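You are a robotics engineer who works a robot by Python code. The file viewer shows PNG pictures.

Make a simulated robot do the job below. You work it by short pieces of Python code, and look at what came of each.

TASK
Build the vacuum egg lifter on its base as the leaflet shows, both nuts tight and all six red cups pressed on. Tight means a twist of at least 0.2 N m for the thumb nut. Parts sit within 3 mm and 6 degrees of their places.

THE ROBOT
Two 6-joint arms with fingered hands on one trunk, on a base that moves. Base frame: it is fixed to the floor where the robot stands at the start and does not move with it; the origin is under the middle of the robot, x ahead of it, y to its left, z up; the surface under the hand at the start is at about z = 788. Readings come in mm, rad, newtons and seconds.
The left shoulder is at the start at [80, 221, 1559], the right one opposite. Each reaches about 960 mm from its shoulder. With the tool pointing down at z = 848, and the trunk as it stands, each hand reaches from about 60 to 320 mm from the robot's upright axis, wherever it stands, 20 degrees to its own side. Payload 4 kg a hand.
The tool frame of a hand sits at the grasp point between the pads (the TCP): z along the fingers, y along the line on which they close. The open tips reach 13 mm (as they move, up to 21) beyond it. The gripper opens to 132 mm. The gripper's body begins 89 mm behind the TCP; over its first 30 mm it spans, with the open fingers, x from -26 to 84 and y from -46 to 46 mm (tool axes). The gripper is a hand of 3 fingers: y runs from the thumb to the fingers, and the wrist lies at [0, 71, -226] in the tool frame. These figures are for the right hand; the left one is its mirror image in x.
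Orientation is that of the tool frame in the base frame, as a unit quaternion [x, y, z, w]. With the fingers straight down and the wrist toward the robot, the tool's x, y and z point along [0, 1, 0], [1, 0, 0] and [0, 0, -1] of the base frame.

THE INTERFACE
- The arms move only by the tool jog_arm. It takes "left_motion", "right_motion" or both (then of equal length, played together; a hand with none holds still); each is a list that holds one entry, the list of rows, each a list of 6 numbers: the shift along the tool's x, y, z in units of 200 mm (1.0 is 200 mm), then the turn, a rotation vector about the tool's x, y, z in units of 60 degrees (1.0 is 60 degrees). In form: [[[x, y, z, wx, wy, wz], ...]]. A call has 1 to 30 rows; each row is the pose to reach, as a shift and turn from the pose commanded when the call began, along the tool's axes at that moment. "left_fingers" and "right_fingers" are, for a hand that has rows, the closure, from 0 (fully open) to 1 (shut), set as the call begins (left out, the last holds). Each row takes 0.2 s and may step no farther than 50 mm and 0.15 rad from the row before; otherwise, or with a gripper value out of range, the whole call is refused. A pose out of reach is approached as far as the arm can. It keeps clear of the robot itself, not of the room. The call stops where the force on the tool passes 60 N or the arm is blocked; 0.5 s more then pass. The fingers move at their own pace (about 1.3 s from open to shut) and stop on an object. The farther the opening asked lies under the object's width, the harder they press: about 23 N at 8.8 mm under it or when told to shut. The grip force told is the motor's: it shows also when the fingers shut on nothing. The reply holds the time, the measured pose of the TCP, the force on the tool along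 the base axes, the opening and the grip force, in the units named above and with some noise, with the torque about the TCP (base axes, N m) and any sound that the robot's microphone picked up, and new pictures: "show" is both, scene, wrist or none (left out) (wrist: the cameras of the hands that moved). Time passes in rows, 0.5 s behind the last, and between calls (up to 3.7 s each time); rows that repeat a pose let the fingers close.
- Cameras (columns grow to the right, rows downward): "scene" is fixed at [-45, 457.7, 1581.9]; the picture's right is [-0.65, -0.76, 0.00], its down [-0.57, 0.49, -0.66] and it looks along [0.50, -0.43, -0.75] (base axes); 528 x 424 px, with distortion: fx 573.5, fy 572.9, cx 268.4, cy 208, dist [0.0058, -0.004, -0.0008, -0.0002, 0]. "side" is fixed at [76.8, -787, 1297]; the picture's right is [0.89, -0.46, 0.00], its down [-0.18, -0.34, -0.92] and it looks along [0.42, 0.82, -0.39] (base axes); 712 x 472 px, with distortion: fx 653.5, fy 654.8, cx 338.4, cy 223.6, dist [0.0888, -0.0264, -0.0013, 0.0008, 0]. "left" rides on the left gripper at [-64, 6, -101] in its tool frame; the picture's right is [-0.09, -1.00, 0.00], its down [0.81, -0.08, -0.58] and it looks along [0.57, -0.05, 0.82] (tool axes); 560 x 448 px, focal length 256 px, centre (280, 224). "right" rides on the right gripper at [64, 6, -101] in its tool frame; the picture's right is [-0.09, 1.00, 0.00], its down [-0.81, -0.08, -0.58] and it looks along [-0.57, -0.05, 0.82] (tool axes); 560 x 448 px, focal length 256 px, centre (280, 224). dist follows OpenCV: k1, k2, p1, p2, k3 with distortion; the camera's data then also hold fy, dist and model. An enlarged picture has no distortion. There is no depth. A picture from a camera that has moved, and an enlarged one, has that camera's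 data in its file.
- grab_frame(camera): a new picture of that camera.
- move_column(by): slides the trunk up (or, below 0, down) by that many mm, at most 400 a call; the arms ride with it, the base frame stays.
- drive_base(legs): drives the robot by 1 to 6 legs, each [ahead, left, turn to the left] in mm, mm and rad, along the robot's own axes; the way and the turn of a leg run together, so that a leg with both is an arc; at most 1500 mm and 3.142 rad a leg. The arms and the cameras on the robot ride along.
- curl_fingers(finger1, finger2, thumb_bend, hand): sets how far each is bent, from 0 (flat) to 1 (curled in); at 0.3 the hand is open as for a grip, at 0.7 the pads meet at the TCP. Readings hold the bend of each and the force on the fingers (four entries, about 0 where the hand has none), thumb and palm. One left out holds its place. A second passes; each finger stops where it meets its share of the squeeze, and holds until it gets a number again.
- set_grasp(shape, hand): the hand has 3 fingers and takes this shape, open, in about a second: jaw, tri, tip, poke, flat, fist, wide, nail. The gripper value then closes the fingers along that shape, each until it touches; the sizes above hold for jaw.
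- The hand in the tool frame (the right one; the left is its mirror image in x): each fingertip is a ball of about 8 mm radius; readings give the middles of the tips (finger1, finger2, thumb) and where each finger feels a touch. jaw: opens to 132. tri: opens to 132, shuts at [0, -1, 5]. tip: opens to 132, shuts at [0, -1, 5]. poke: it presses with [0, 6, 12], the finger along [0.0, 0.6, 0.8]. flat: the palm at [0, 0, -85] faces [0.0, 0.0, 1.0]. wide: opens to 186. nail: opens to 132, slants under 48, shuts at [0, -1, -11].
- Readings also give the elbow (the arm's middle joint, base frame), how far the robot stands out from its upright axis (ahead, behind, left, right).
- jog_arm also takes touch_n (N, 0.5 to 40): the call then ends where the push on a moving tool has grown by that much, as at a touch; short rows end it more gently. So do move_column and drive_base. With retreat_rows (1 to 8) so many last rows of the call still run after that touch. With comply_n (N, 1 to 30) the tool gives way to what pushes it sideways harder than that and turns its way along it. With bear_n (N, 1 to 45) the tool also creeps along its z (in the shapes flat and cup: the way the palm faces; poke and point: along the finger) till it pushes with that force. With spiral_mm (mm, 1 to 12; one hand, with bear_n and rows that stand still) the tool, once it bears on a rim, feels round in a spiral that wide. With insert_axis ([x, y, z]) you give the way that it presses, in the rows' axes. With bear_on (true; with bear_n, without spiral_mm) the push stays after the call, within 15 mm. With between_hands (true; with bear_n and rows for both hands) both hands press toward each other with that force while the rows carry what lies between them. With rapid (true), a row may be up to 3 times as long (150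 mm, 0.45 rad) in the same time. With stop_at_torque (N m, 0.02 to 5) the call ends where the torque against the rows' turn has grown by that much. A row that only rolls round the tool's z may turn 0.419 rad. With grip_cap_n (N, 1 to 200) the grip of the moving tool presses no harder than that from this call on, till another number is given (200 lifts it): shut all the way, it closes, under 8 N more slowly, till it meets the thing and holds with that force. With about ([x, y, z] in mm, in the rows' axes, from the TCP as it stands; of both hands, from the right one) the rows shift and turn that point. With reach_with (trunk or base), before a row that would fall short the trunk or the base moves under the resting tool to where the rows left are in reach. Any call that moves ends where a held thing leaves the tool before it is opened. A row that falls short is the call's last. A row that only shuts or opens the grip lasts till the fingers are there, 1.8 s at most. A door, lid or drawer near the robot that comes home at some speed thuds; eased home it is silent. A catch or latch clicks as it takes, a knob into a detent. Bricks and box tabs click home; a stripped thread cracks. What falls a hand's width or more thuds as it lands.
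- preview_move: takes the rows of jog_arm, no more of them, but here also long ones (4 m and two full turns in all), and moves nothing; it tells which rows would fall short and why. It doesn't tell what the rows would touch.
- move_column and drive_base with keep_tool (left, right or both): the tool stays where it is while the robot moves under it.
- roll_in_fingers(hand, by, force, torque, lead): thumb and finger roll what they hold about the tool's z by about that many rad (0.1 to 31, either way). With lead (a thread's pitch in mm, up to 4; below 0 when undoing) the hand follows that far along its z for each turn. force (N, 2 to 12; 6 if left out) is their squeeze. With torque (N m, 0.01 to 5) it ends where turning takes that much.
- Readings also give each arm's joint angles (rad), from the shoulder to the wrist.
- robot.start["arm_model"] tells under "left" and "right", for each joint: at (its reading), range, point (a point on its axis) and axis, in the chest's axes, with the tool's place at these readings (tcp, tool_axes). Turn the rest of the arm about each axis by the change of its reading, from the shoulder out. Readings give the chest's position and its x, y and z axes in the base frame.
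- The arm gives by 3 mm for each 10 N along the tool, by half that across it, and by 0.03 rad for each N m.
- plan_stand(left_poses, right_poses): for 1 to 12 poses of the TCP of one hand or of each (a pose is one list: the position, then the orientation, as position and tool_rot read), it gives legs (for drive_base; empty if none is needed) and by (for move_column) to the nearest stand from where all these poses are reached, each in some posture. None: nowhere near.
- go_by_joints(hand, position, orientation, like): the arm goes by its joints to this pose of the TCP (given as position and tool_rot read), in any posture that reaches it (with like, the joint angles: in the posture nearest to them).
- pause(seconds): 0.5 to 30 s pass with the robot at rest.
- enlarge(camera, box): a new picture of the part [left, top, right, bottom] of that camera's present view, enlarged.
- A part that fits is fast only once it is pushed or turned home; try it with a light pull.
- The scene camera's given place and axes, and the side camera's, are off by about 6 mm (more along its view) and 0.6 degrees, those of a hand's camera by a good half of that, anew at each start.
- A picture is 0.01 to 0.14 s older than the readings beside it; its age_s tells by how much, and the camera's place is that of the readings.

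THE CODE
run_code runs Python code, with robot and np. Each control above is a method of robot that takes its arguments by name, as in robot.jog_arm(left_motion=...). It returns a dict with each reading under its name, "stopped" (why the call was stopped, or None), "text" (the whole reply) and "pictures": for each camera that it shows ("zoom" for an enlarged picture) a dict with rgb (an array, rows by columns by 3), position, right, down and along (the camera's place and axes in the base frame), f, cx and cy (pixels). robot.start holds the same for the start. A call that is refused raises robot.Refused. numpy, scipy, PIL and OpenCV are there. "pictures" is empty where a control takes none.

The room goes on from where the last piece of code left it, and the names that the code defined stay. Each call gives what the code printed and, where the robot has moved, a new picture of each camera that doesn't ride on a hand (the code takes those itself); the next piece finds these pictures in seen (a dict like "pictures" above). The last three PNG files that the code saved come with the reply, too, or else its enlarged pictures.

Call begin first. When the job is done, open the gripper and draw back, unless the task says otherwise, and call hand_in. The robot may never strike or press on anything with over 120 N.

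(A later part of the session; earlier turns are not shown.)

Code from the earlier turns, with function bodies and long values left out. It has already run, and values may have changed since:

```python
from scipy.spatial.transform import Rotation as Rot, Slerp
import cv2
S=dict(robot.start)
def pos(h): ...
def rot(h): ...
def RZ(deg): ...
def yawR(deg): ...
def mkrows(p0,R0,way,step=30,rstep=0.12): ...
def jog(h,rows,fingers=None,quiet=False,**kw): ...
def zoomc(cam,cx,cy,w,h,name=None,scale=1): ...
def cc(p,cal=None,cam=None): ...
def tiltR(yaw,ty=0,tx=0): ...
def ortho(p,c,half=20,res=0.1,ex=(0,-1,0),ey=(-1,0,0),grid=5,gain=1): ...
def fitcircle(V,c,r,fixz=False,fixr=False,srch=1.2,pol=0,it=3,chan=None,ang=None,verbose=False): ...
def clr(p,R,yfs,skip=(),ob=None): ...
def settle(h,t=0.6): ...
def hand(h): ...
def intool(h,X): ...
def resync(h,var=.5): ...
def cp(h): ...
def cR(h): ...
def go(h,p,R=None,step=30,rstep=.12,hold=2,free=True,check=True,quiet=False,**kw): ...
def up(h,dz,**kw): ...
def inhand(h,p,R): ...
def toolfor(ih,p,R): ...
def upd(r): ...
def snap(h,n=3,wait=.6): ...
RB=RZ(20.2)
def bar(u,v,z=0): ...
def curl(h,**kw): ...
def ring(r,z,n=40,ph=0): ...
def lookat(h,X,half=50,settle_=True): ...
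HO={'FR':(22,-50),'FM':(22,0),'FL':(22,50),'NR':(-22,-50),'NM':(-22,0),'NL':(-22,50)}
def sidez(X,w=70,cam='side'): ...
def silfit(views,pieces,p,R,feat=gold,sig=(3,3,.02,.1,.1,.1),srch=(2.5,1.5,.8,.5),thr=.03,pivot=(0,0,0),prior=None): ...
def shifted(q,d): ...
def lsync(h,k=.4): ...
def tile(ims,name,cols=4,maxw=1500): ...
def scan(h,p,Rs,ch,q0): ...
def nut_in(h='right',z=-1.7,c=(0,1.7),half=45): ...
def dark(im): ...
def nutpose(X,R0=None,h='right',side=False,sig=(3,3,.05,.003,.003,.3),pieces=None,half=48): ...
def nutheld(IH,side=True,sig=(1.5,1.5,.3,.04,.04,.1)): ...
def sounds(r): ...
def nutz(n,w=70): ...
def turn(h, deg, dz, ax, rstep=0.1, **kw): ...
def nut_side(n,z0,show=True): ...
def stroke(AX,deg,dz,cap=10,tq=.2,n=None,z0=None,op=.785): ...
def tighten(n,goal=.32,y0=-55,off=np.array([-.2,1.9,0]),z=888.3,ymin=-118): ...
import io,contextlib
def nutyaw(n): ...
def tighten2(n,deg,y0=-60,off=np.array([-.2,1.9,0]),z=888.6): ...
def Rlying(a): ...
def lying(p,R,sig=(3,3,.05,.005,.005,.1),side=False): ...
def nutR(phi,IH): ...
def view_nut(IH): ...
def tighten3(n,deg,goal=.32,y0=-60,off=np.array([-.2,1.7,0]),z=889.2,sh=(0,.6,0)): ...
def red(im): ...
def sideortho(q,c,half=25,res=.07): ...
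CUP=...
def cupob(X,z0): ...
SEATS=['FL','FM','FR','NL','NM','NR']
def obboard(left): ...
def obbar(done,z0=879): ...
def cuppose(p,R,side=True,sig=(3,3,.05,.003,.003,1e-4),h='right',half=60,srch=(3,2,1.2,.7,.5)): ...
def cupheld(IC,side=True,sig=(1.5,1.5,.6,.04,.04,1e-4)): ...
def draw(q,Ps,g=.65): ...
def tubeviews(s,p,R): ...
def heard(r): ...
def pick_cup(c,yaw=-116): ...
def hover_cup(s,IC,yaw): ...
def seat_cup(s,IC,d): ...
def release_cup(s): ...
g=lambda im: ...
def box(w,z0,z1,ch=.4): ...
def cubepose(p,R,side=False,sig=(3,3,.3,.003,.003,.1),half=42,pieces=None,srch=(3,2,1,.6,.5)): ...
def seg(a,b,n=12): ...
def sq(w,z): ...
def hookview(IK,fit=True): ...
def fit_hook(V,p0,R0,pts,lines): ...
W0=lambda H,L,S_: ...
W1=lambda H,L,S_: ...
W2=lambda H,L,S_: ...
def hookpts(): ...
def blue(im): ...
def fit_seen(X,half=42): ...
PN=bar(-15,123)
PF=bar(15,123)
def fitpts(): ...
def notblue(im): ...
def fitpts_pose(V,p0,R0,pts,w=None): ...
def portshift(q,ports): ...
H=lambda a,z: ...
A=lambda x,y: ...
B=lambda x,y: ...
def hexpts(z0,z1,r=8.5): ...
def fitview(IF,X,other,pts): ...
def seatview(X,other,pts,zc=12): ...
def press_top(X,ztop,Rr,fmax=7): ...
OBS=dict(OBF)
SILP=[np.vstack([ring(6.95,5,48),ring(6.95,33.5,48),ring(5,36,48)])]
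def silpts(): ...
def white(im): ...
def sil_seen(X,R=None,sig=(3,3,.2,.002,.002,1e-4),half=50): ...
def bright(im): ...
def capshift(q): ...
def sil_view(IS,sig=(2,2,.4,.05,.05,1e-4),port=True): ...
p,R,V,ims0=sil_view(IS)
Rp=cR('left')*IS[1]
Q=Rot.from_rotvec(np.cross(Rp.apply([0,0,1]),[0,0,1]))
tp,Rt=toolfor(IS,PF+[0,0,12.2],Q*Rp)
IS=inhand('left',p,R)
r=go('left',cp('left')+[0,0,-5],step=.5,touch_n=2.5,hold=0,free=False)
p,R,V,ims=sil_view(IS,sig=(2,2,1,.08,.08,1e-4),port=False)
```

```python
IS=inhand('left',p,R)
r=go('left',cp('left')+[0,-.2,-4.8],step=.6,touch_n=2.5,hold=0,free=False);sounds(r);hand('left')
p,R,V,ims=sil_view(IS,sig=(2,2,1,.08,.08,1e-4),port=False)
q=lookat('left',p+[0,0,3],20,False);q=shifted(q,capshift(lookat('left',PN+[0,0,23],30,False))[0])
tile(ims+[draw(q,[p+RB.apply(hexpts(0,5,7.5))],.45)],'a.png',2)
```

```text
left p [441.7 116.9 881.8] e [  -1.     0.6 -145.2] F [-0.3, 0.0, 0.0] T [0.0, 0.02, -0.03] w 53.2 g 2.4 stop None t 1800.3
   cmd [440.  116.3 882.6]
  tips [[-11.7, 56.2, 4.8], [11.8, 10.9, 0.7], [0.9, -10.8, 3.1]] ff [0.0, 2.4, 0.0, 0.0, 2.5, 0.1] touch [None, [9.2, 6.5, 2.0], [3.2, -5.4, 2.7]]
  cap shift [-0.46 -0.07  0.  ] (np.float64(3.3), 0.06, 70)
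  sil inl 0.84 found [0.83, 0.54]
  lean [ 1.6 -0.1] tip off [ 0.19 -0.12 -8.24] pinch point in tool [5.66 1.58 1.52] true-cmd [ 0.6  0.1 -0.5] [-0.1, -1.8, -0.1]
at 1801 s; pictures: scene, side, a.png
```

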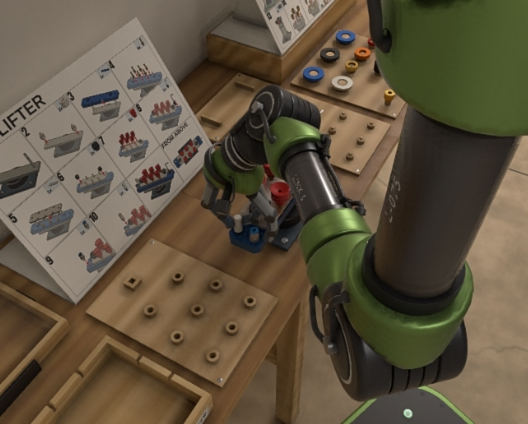

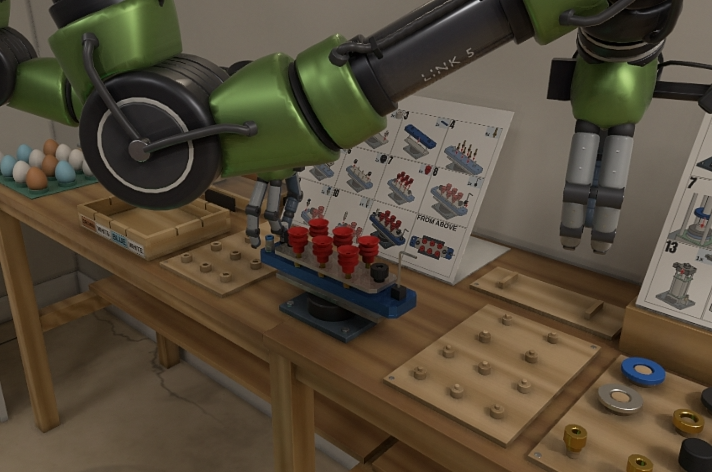

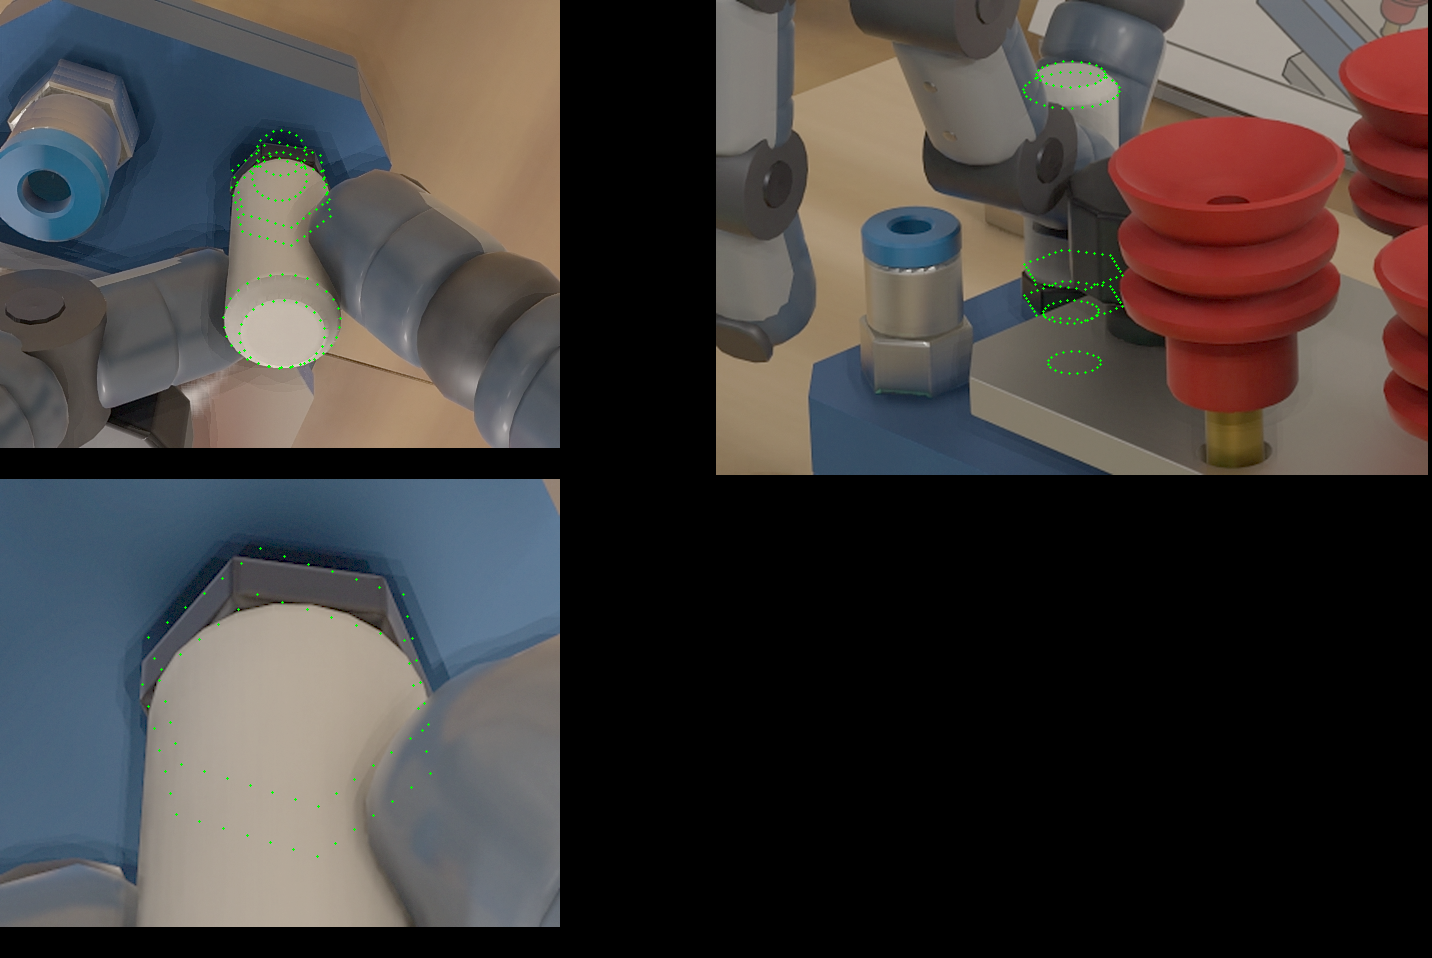

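```python
IS=inhand('left',p,R)
Q=RZ(-10);tp=PF+Q.apply(cp('left')-PF)+[0,0,1.5];print(clr(tp,Q*cR('left'),[(56,11,-11)],ob=OBS),clr(tp,Q*cR('left'),[(56,16,-19)],ob=OBS))
r=turn('left',10,1.5,PF,rstep=.03)
q=lookat('left',PF+[0,0,6],20);im0=g(q['rgb'])
r=curl('left',finger2=.655,thumb_bend=.645);sounds(r)
r=go('left',cp('left')+[0,0,30],step=3,touch_n=2.5,hold=0,free=False);sounds(r)
settle('left');d=capshift(lookat('left',PN+[0,0,23],30,False))[0];q=shifted(lookat('left',PF+[0,0,16],40,False),d);s=cc(sidez(PF+[0,0,16],60));S['left_position']=list(pos('left')+d)
tile([draw(v,[PF+RB.apply(silpts()[:-20])],.55) for v in(q,s)]+[im0],'a.png',2)
```

```text
(4.6, 'sL') (1.6, 'fit')
left p [441.7 116.  885.3] e [  -1.     0.6 -155.1] F [-0.1, -0.4, -0.9] T [0.03, 0.01, 0.0] w 51.5 g 3.1 stop None t 1802.8
  bend [0.4, 0.68, 0.64] w 61.8 g 0.0 F [-0.1, -0.1, 0.3]
  tips [[-11.7, 56.2, 4.8], [13.1, 12.6, 2.6], [-0.4, -18.7, 3.6]] ff [0.0, 0.0, 0.0, 0.1, 0.0, 0.0] touch [None, [7.5, 8.8, 7.9], [2.4, -4.1, 2.6]]
left p [441.2 116.6 914.3] e [  -0.9    0.8 -155. ] F [-0.1, -0.5, 1.0] T [-0.01, 0.0, -0.02] w 61.8 g 0.0 stop None t 1807.2
   cmd [441.  116.5 914.1]
at 1808 s; pictures: scene, side, a.png
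```

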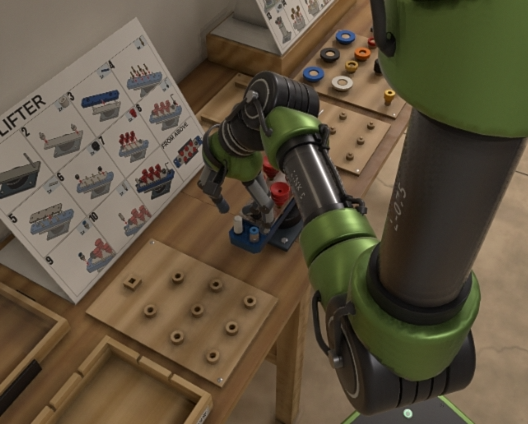

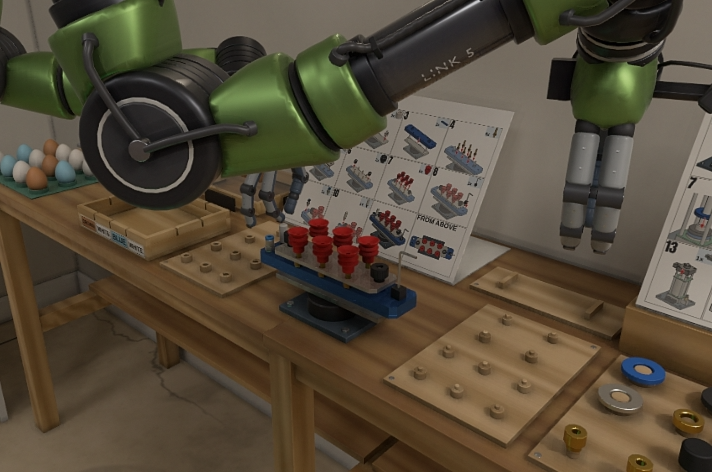

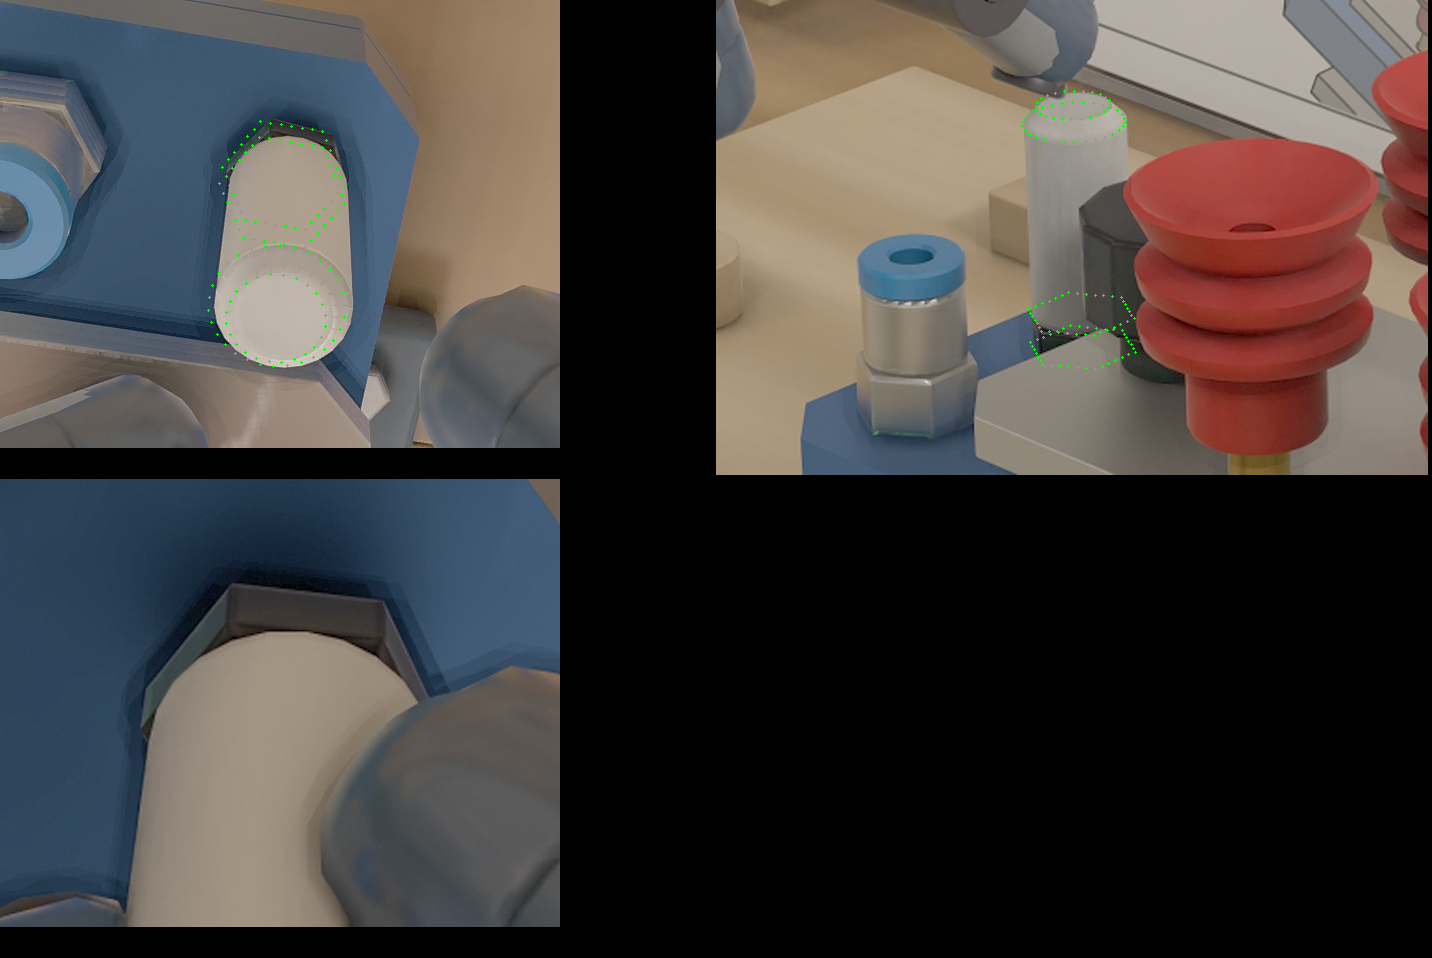

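```python
q=lookat('left',PF+[0,0,3],18);q2=lookat('left',PN+[0,0,3],18,False)
ex=(.938,.347,0);ey=(.347,-.938,0)
o1=ortho(q,PF,12,.04,ex=ex,ey=ey,grid=4,gain=2);o2=ortho(q2,PN,12,.04,ex=ex,ey=ey,grid=4,gain=1.5)
tile([o1,o2],'a.png',2)
```

```text
at 1808 s; pictures: scene, side, a.png
```

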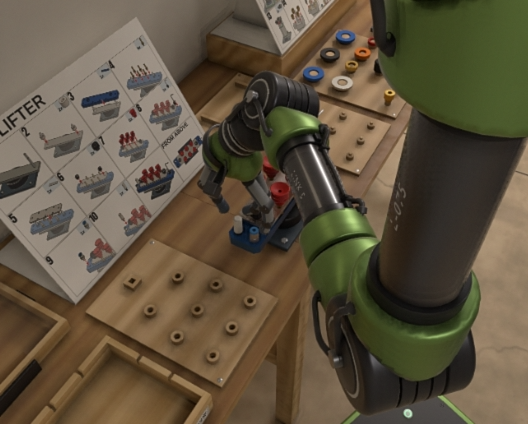

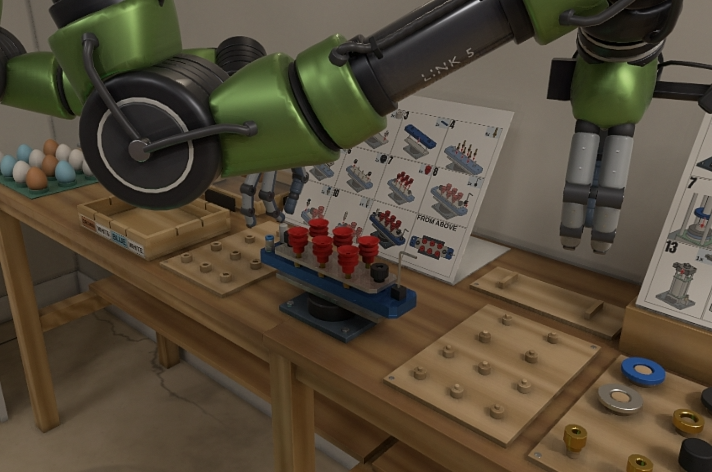

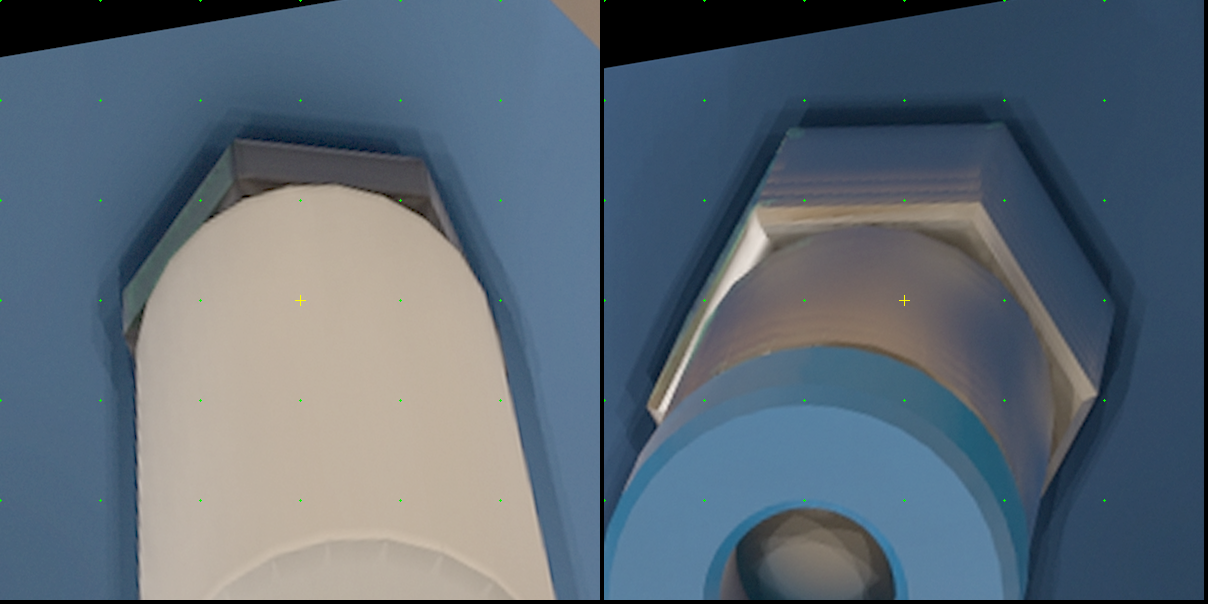

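```python
def hexyaw(X):
    q=lookat('left',X+[0,0,3],18);o=ortho(q,X,12,.04,ex=(.938,.347,0),ey=(.347,-.938,0),grid=0,gain=2)
    G=cv2.GaussianBlur(blue(o),(0,0),2);xs=np.arange(262,372,4);ys=[]
    for x in xs:
        c=G[95:200,x];ys.append(95+np.argmax(c[:-6]-c[6:])+3)
    ys=np.array(ys,float);k=np.polyfit(xs,ys,1)
    for it in range(3):
        ok=np.abs(np.polyval(k,xs)-ys)<max(1.2,np.median(np.abs(np.polyval(k,xs)-ys))*2);k=np.polyfit(xs[ok],ys[ok],1)
    for x in xs: cv2.circle(o,(int(x),int(np.polyval(k,x))),1,(0,255,0),-1)
    a=-np.degrees(np.arctan(k[0]));print('  hex yaw',round(a,1),ok.sum());return a,o
curl('left',finger2=.635,thumb_bend=.635)
Rs=yawR(-153);OS=np.array([6.1,.6,31.5]);lsync('left',.3)
print(clr(PF-Rs.apply(OS),Rs,[(56,19.5,-20.5)],ob=OBS))
r=go('left',PF-Rs.apply(OS),Rs,step=3,rstep=.03,touch_n=2.5,hold=0,free=False);assert not r['stopped']
a0,o0=hexyaw(PF)
r=curl('left',finger2=.745,thumb_bend=.745);sounds(r)
a1,o1=hexyaw(PF)
tile([o0,o1],'a.png',2)
```

```text
bend [0.4, 0.63, 0.63] w 63.6 g 0.0 F [-0.5, -0.6, 0.2]
  tips [[-11.7, 56.2, 4.8], [12.0, 18.6, 5.3], [-0.3, -21.1, 3.8]] ff [0.0, 0.0, 0.0, 0.1, 0.0, 0.0] touch [None, [7.5, 8.8, 7.9], [2.4, -4.1, 2.6]]
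(-0.5, 'fit')
left p [438.6 116.  887. ] e [  -0.1    0.1 -153.1] F [1.7, -0.6, 0.8] T [0.02, -0.01, 0.05] w 63.6 g 1.3 stop None t 1812.0
   cmd [439.2 116.8 886.2]
  hex yaw -5.8 27
  bend [0.4, 0.66, 0.69] w 53.1 g 2.1 F [1.1, 0.4, -0.3]
  tips [[-11.7, 56.2, 4.8], [11.3, 15.1, 4.6], [0.3, -10.0, 3.9]] ff [0.0, 2.1, 0.0, 0.0, 3.2, 0.0] touch [None, [10.0, 9.1, 3.6], [2.7, -2.7, 3.9]]
  hex yaw -4.2 26
at 1815 s; pictures: scene, side, a.png
```

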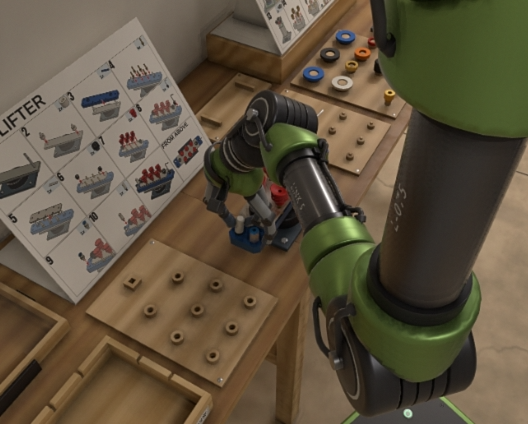

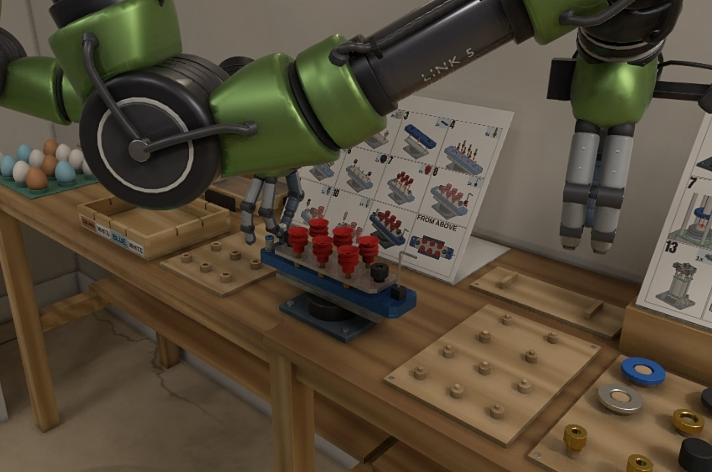

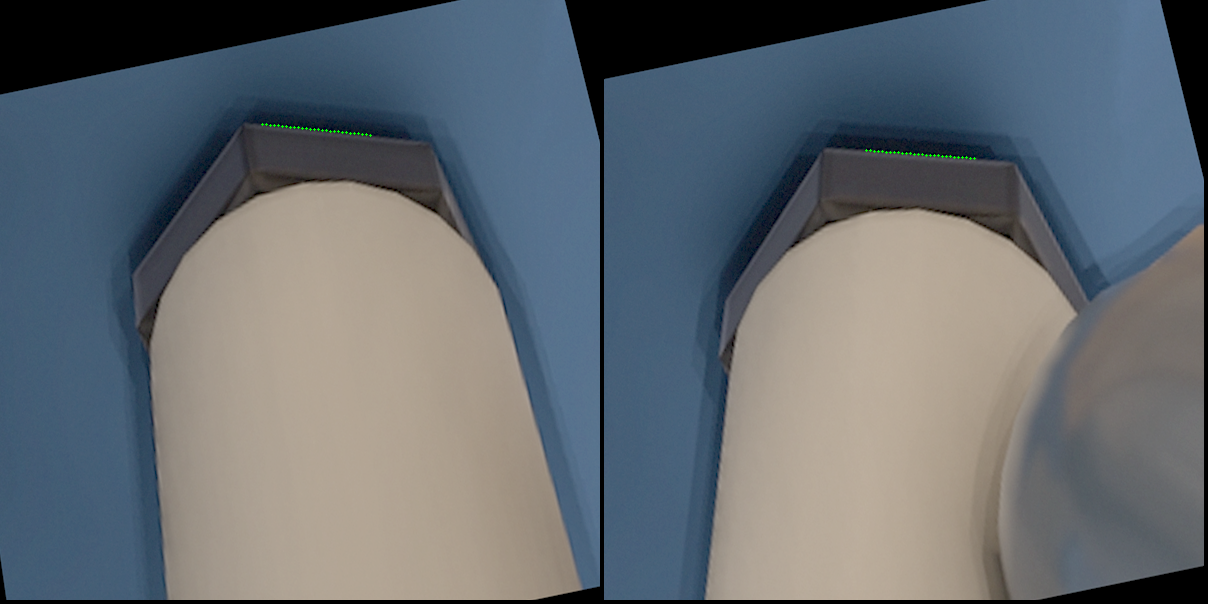

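```python
r=turn('left',-5,0,PF,rstep=.03)
a1,o1=hexyaw(PF)
Fz=[];snd=[]
for i in range(6):
    r=go('left',cp('left')+[0,0,-.7],step=1,hold=2,free=False,quiet=True);sounds(r);snd+=heard(r);Fz.append((r['left_position'][2],r['left_wrist_force'][2]))
    if Fz[-1][1]>6 or (snd and i>0 and Fz[-1][1]>4): break
print(Fz,snd);hand('left')
a2,o2=hexyaw(PF)
tile([o1,o2],'a.png',2)
```

```text
left p [440.7 116.8 886.4] e [  -0.1   -0.1 -148.3] F [0.5, 0.5, 0.2] T [0.03, -0.01, -0.02] w 53.1 g 3.2 stop None t 1815.5
  hex yaw 1.7 28
   ['heard: snap']
[(885.2, 1.2), (885.2, 1.0), (886.9, 2.1), (886.0, 3.8), (884.6, 4.1)] ['heard: snap']
  tips [[-11.7, 56.2, 4.8], [12.3, 14.1, 3.7], [0.3, -10.0, 3.9]] ff [0.0, 2.2, 0.0, 0.1, 5.5, 0.0] touch [None, [8.6, 9.3, 3.9], [3.4, -3.4, 4.2]]
  hex yaw 3.5 27
at 1820 s; pictures: scene, side, a.png
```

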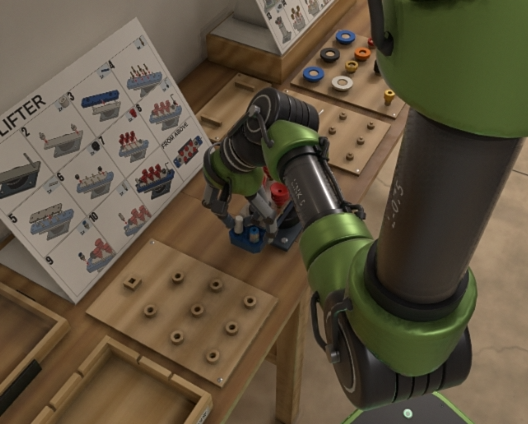

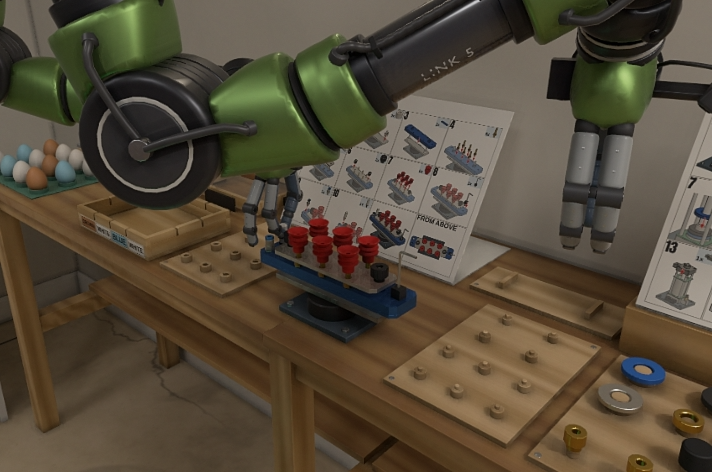

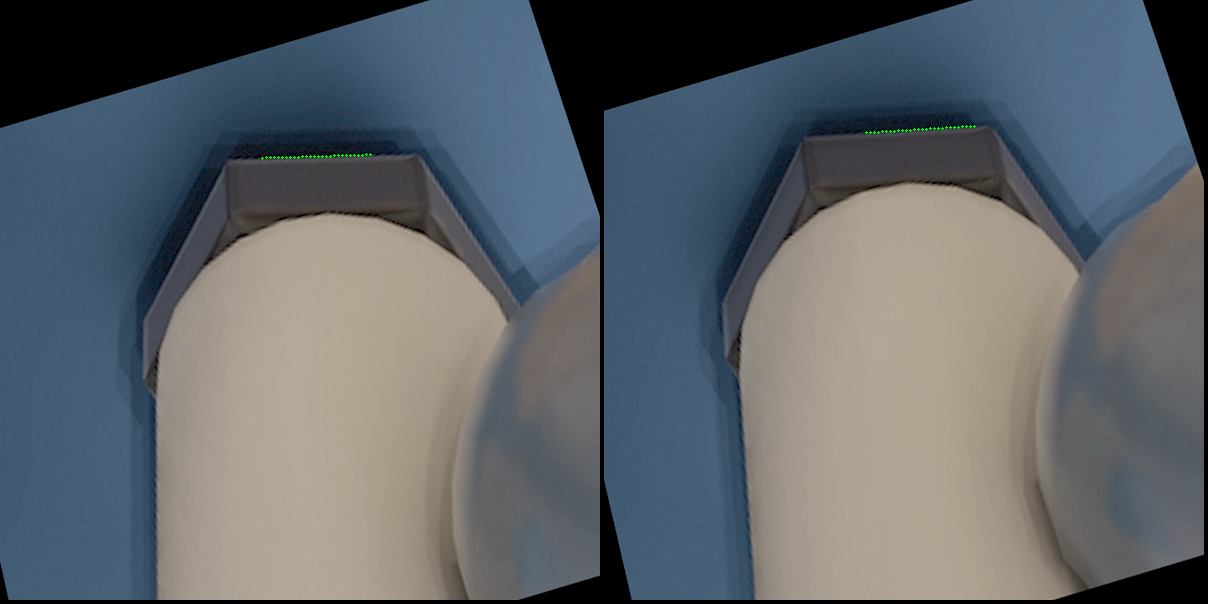

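```python
Fz=[]
for i in range(8):
    r=go('left',cp('left')+[0,0,.9],step=1,hold=2,free=False,quiet=True);sounds(r);Fz.append((r['left_position'][2],r['left_wrist_force'][2]))
    if Fz[-1][1]<-1.8: break
print(Fz)
s0=cc(sidez(PF+[0,0,16],60))
r=curl('left',finger2=.645,thumb_bend=.635);sounds(r)
r=go('left',cp('left')+[0,0,30],step=3,touch_n=2.5,hold=0,free=False);sounds(r)
a2,o2=hexyaw(PF)
s=cc(sidez(PF+[0,0,16],60))
tile([draw(v,[PF+RB.apply(silpts()[:-20]),PN+RB.apply(fitpts()[:-20])],.55) for v in(s0,s)]+[o2],'a.png',2)
```

```text
[(884.9, 2.1), (885.0, 2.1), (886.1, 0.0), (886.6, -0.5), (886.5, -0.3), (887.8, -1.1), (887.6, -0.7), (889.8, -3.6)]
  bend [0.4, 0.65, 0.62] w 63.5 g 0.1 F [-0.5, -0.2, -0.5]
  tips [[-11.7, 56.2, 4.8], [12.0, 17.8, 5.3], [-0.7, -20.8, 4.6]] ff [0.0, 0.1, 0.1, 0.0, 0.0, 0.0] touch [None, [9.5, 8.2, 4.5], [3.1, -5.0, 4.2]]
left p [438.4 117.2 919.2] e [  -0.1   -0.1 -148.3] F [0.7, -0.4, 0.3] T [-0.01, -0.01, -0.01] w 63.5 g 0.0 stop None t 1829.6
   cmd [438.7 116.6 919.9]
  hex yaw 4.1 28
at 1830 s; pictures: scene, side, a.png
```

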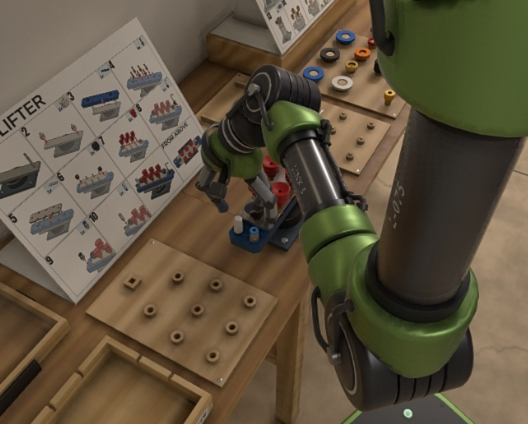

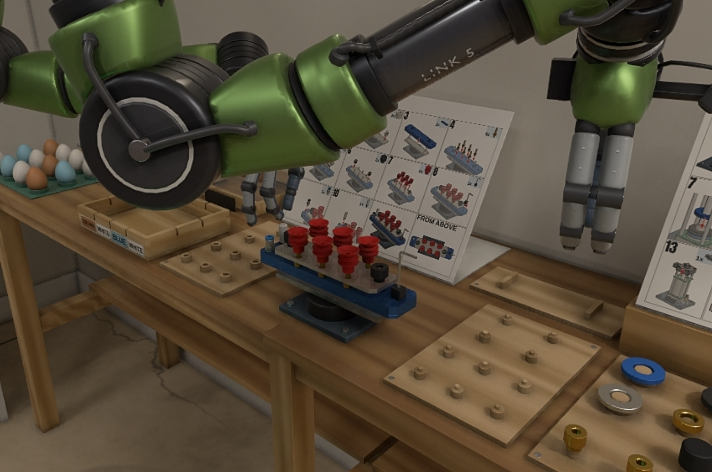

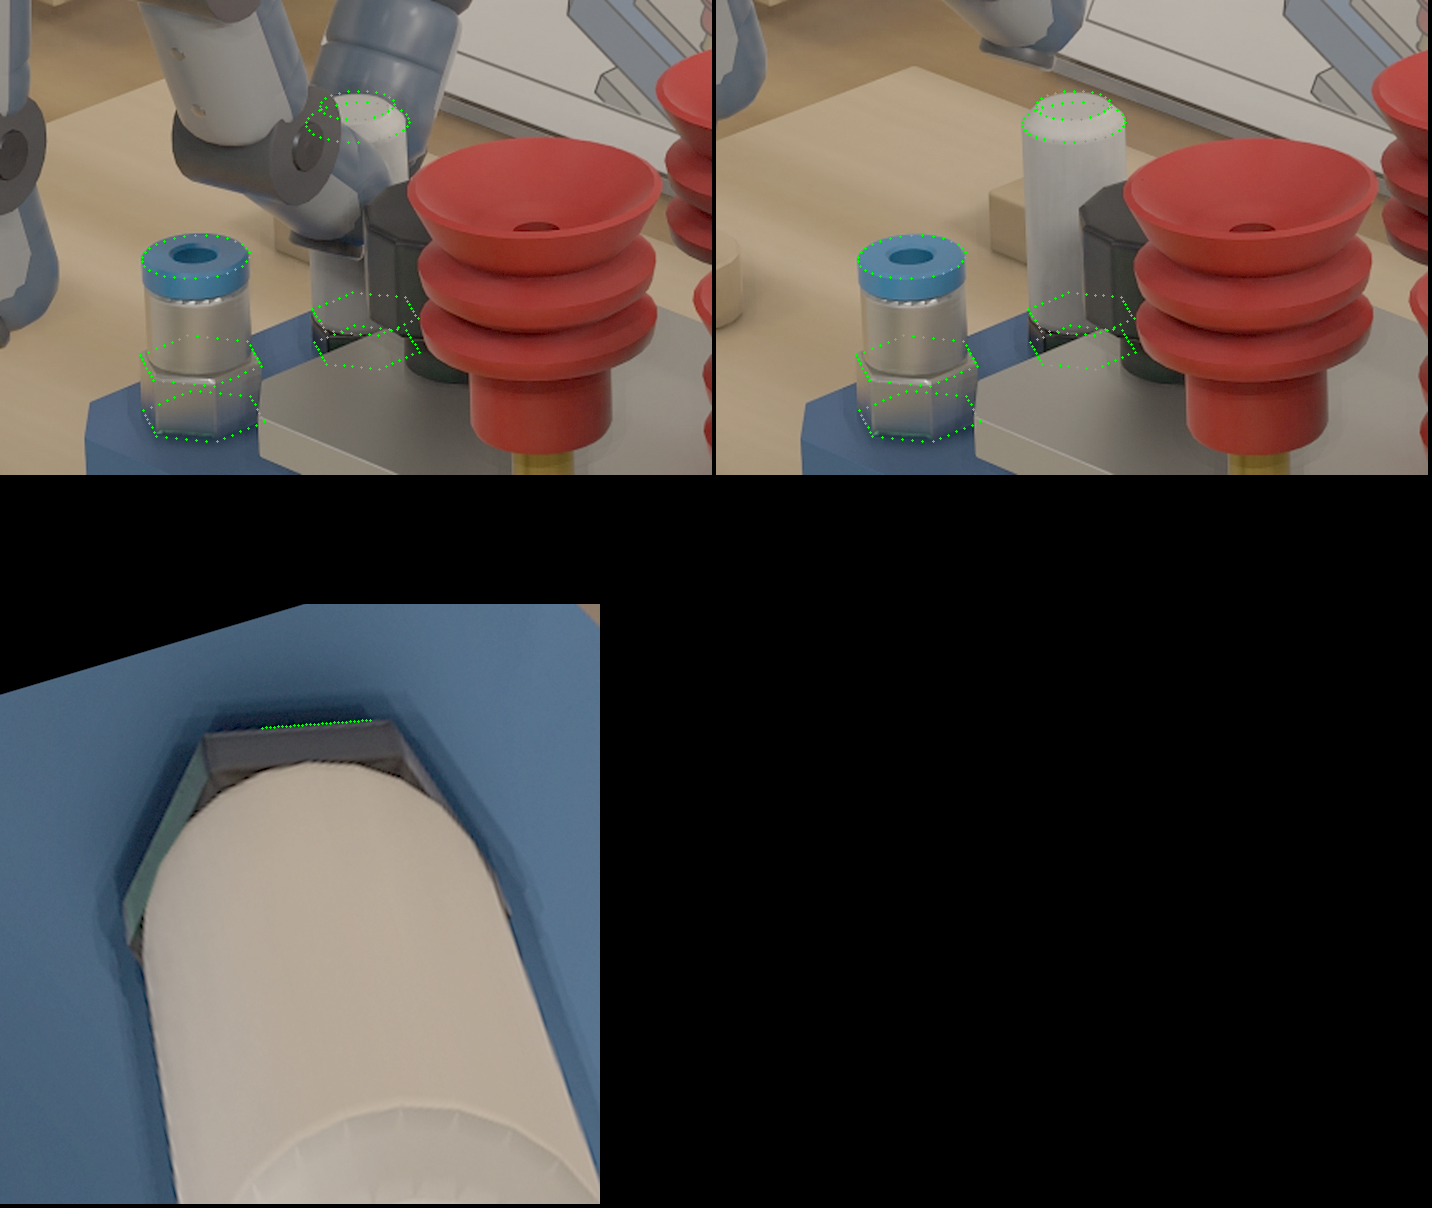

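```python
up('left',70,step=10,quiet=True)
r=upd(robot.set_grasp(shape='jaw',hand='left'));jog('left',[[0]*6]*4,fingers=0.0,grip_cap_n=200,quiet=True);resync('left')
go('left',[440,10,1030],yawR(-159.7),step=25)
top=snap('left',2)
go('left',[380,300,1090],tiltR(-145,-15),step=30)
jog('right',[[0]*6]*6,fingers=0.0,quiet=True)
s=cc(sidez(bar(0,0,15),190));sc_=cc(sidez(bar(0,0,15),150,cam='scene'));L=zoomc('side',388,228,62,41)
out=[]
for n in SEATS:
    X=np.r_[bar(*HO[n])[:2],878.3]
    with contextlib.redirect_stdout(io.StringIO()): p,R,_=silfit([cc(sidez(X+[0,0,16],70))],CUP,X,RZ(0),feat=red,sig=(.7,.7,1.5,.02,.02,1e-4),srch=(2,1,.5),thr=.04,pivot=(0,0,20))
    out.append((n,(p-X).round(1).tolist(),round(float(np.degrees(np.arccos(R.apply([0,0,1])[2]))),1)))
print(out)
for n in('sR',): print(n,nut_side(n,890.2)[0].round(1))
tile([g(s['rgb']),g(L['rgb']),g(sc_['rgb']),cv2.resize(top['rgb'],None,fx=.6,fy=.6,interpolation=cv2.INTER_AREA)],'a.png',2)
print(S['left_width'],S['right_width'])
```

```text
left p [ 439.8    8.9 1027.4] e [  -0.1    0.2 -159.1] F [0.9, -0.2, 0.0] T [-0.02, -0.03, 0.0] w 131.7 g 0.1 stop None t 1836.6
   cmd [ 440.     9.8 1029.5]
left p [ 381.4  303.3 1087.5] e [ -14.8    0.1 -145.1] F [0.0, 0.1, 0.5] T [0.0, 0.02, 0.05] w 131.7 g 0.0 stop None t 1840.5
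   cmd [ 380.3  300.7 1089.4]
[('FL', [-0.0, 0.1, -0.0], 0.2), ('FM', [0.1, 0.1, -0.0], 0.2), ('FR', [-0.4, 0.3, 0.1], 0.5), ('NL', [-0.2, 0.2, 0.1], 0.4), ('NM', [0.1, 0.2, 0.3], 0.3), ('NR', [-0.2, 0.3, 0.4], 0.3)]
  sil inl 0.97 found [1.0]
sR [500.8 -91.8 890.1]
131.7 131.4
at 1843 s; pictures: scene, side, a.png
```

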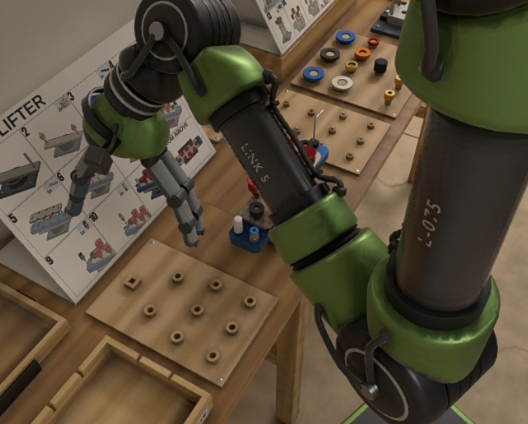

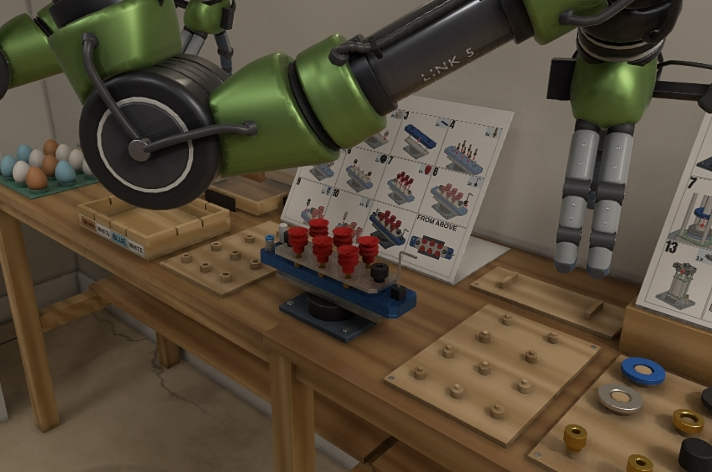

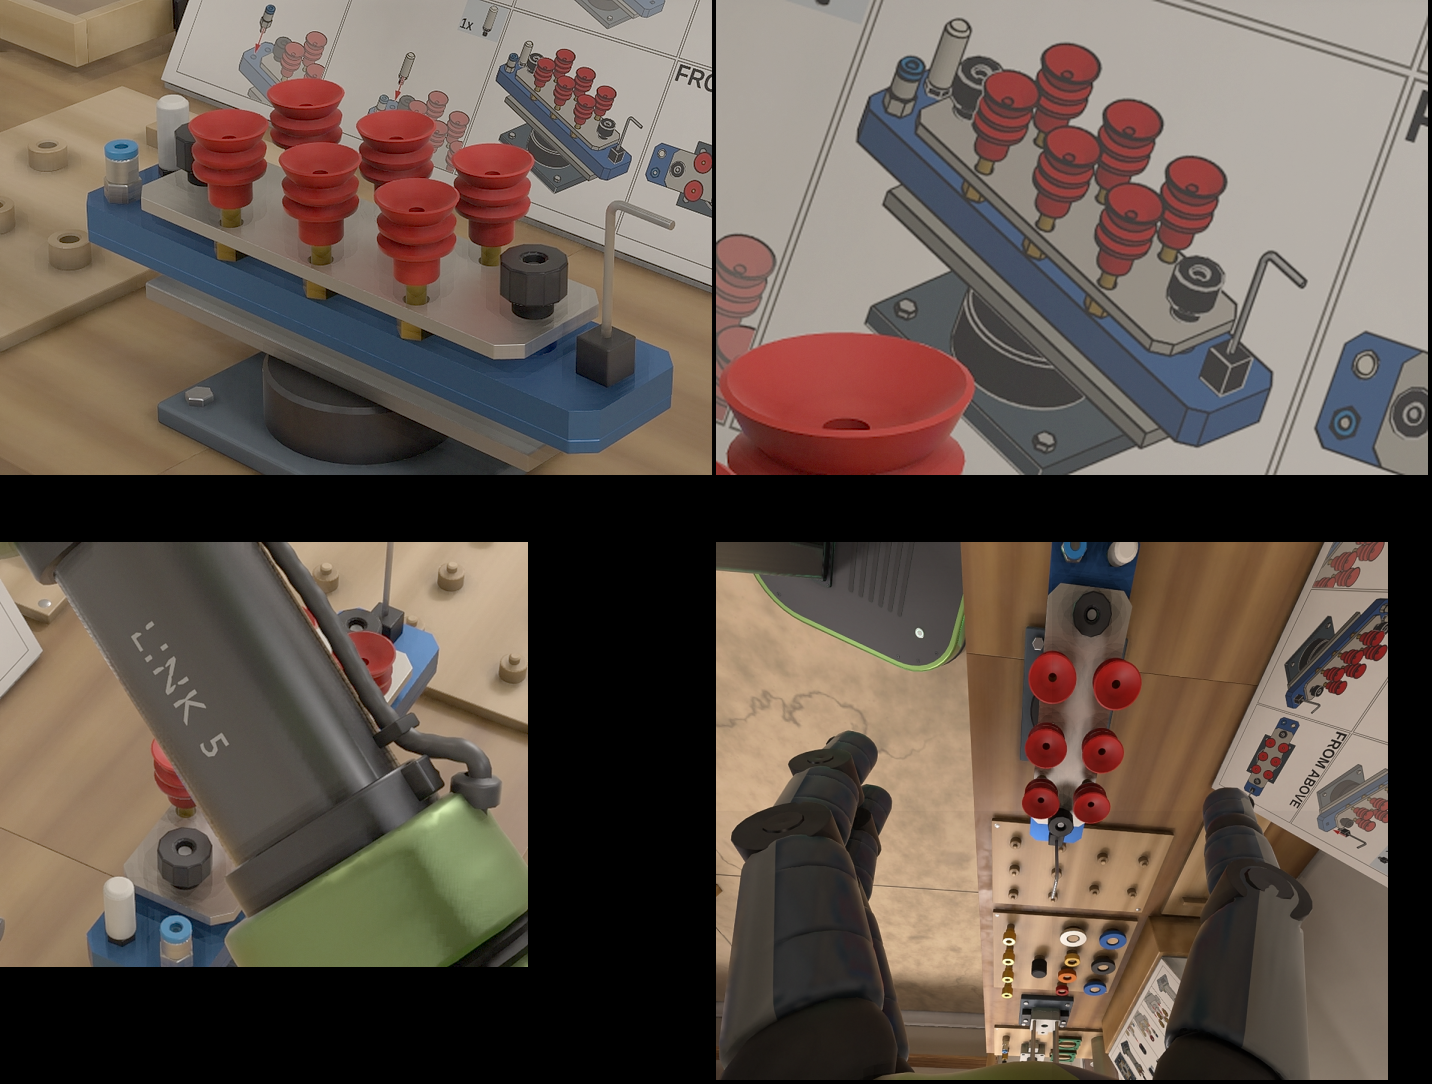

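Request:
hand_in()

```text
Handed in.
```

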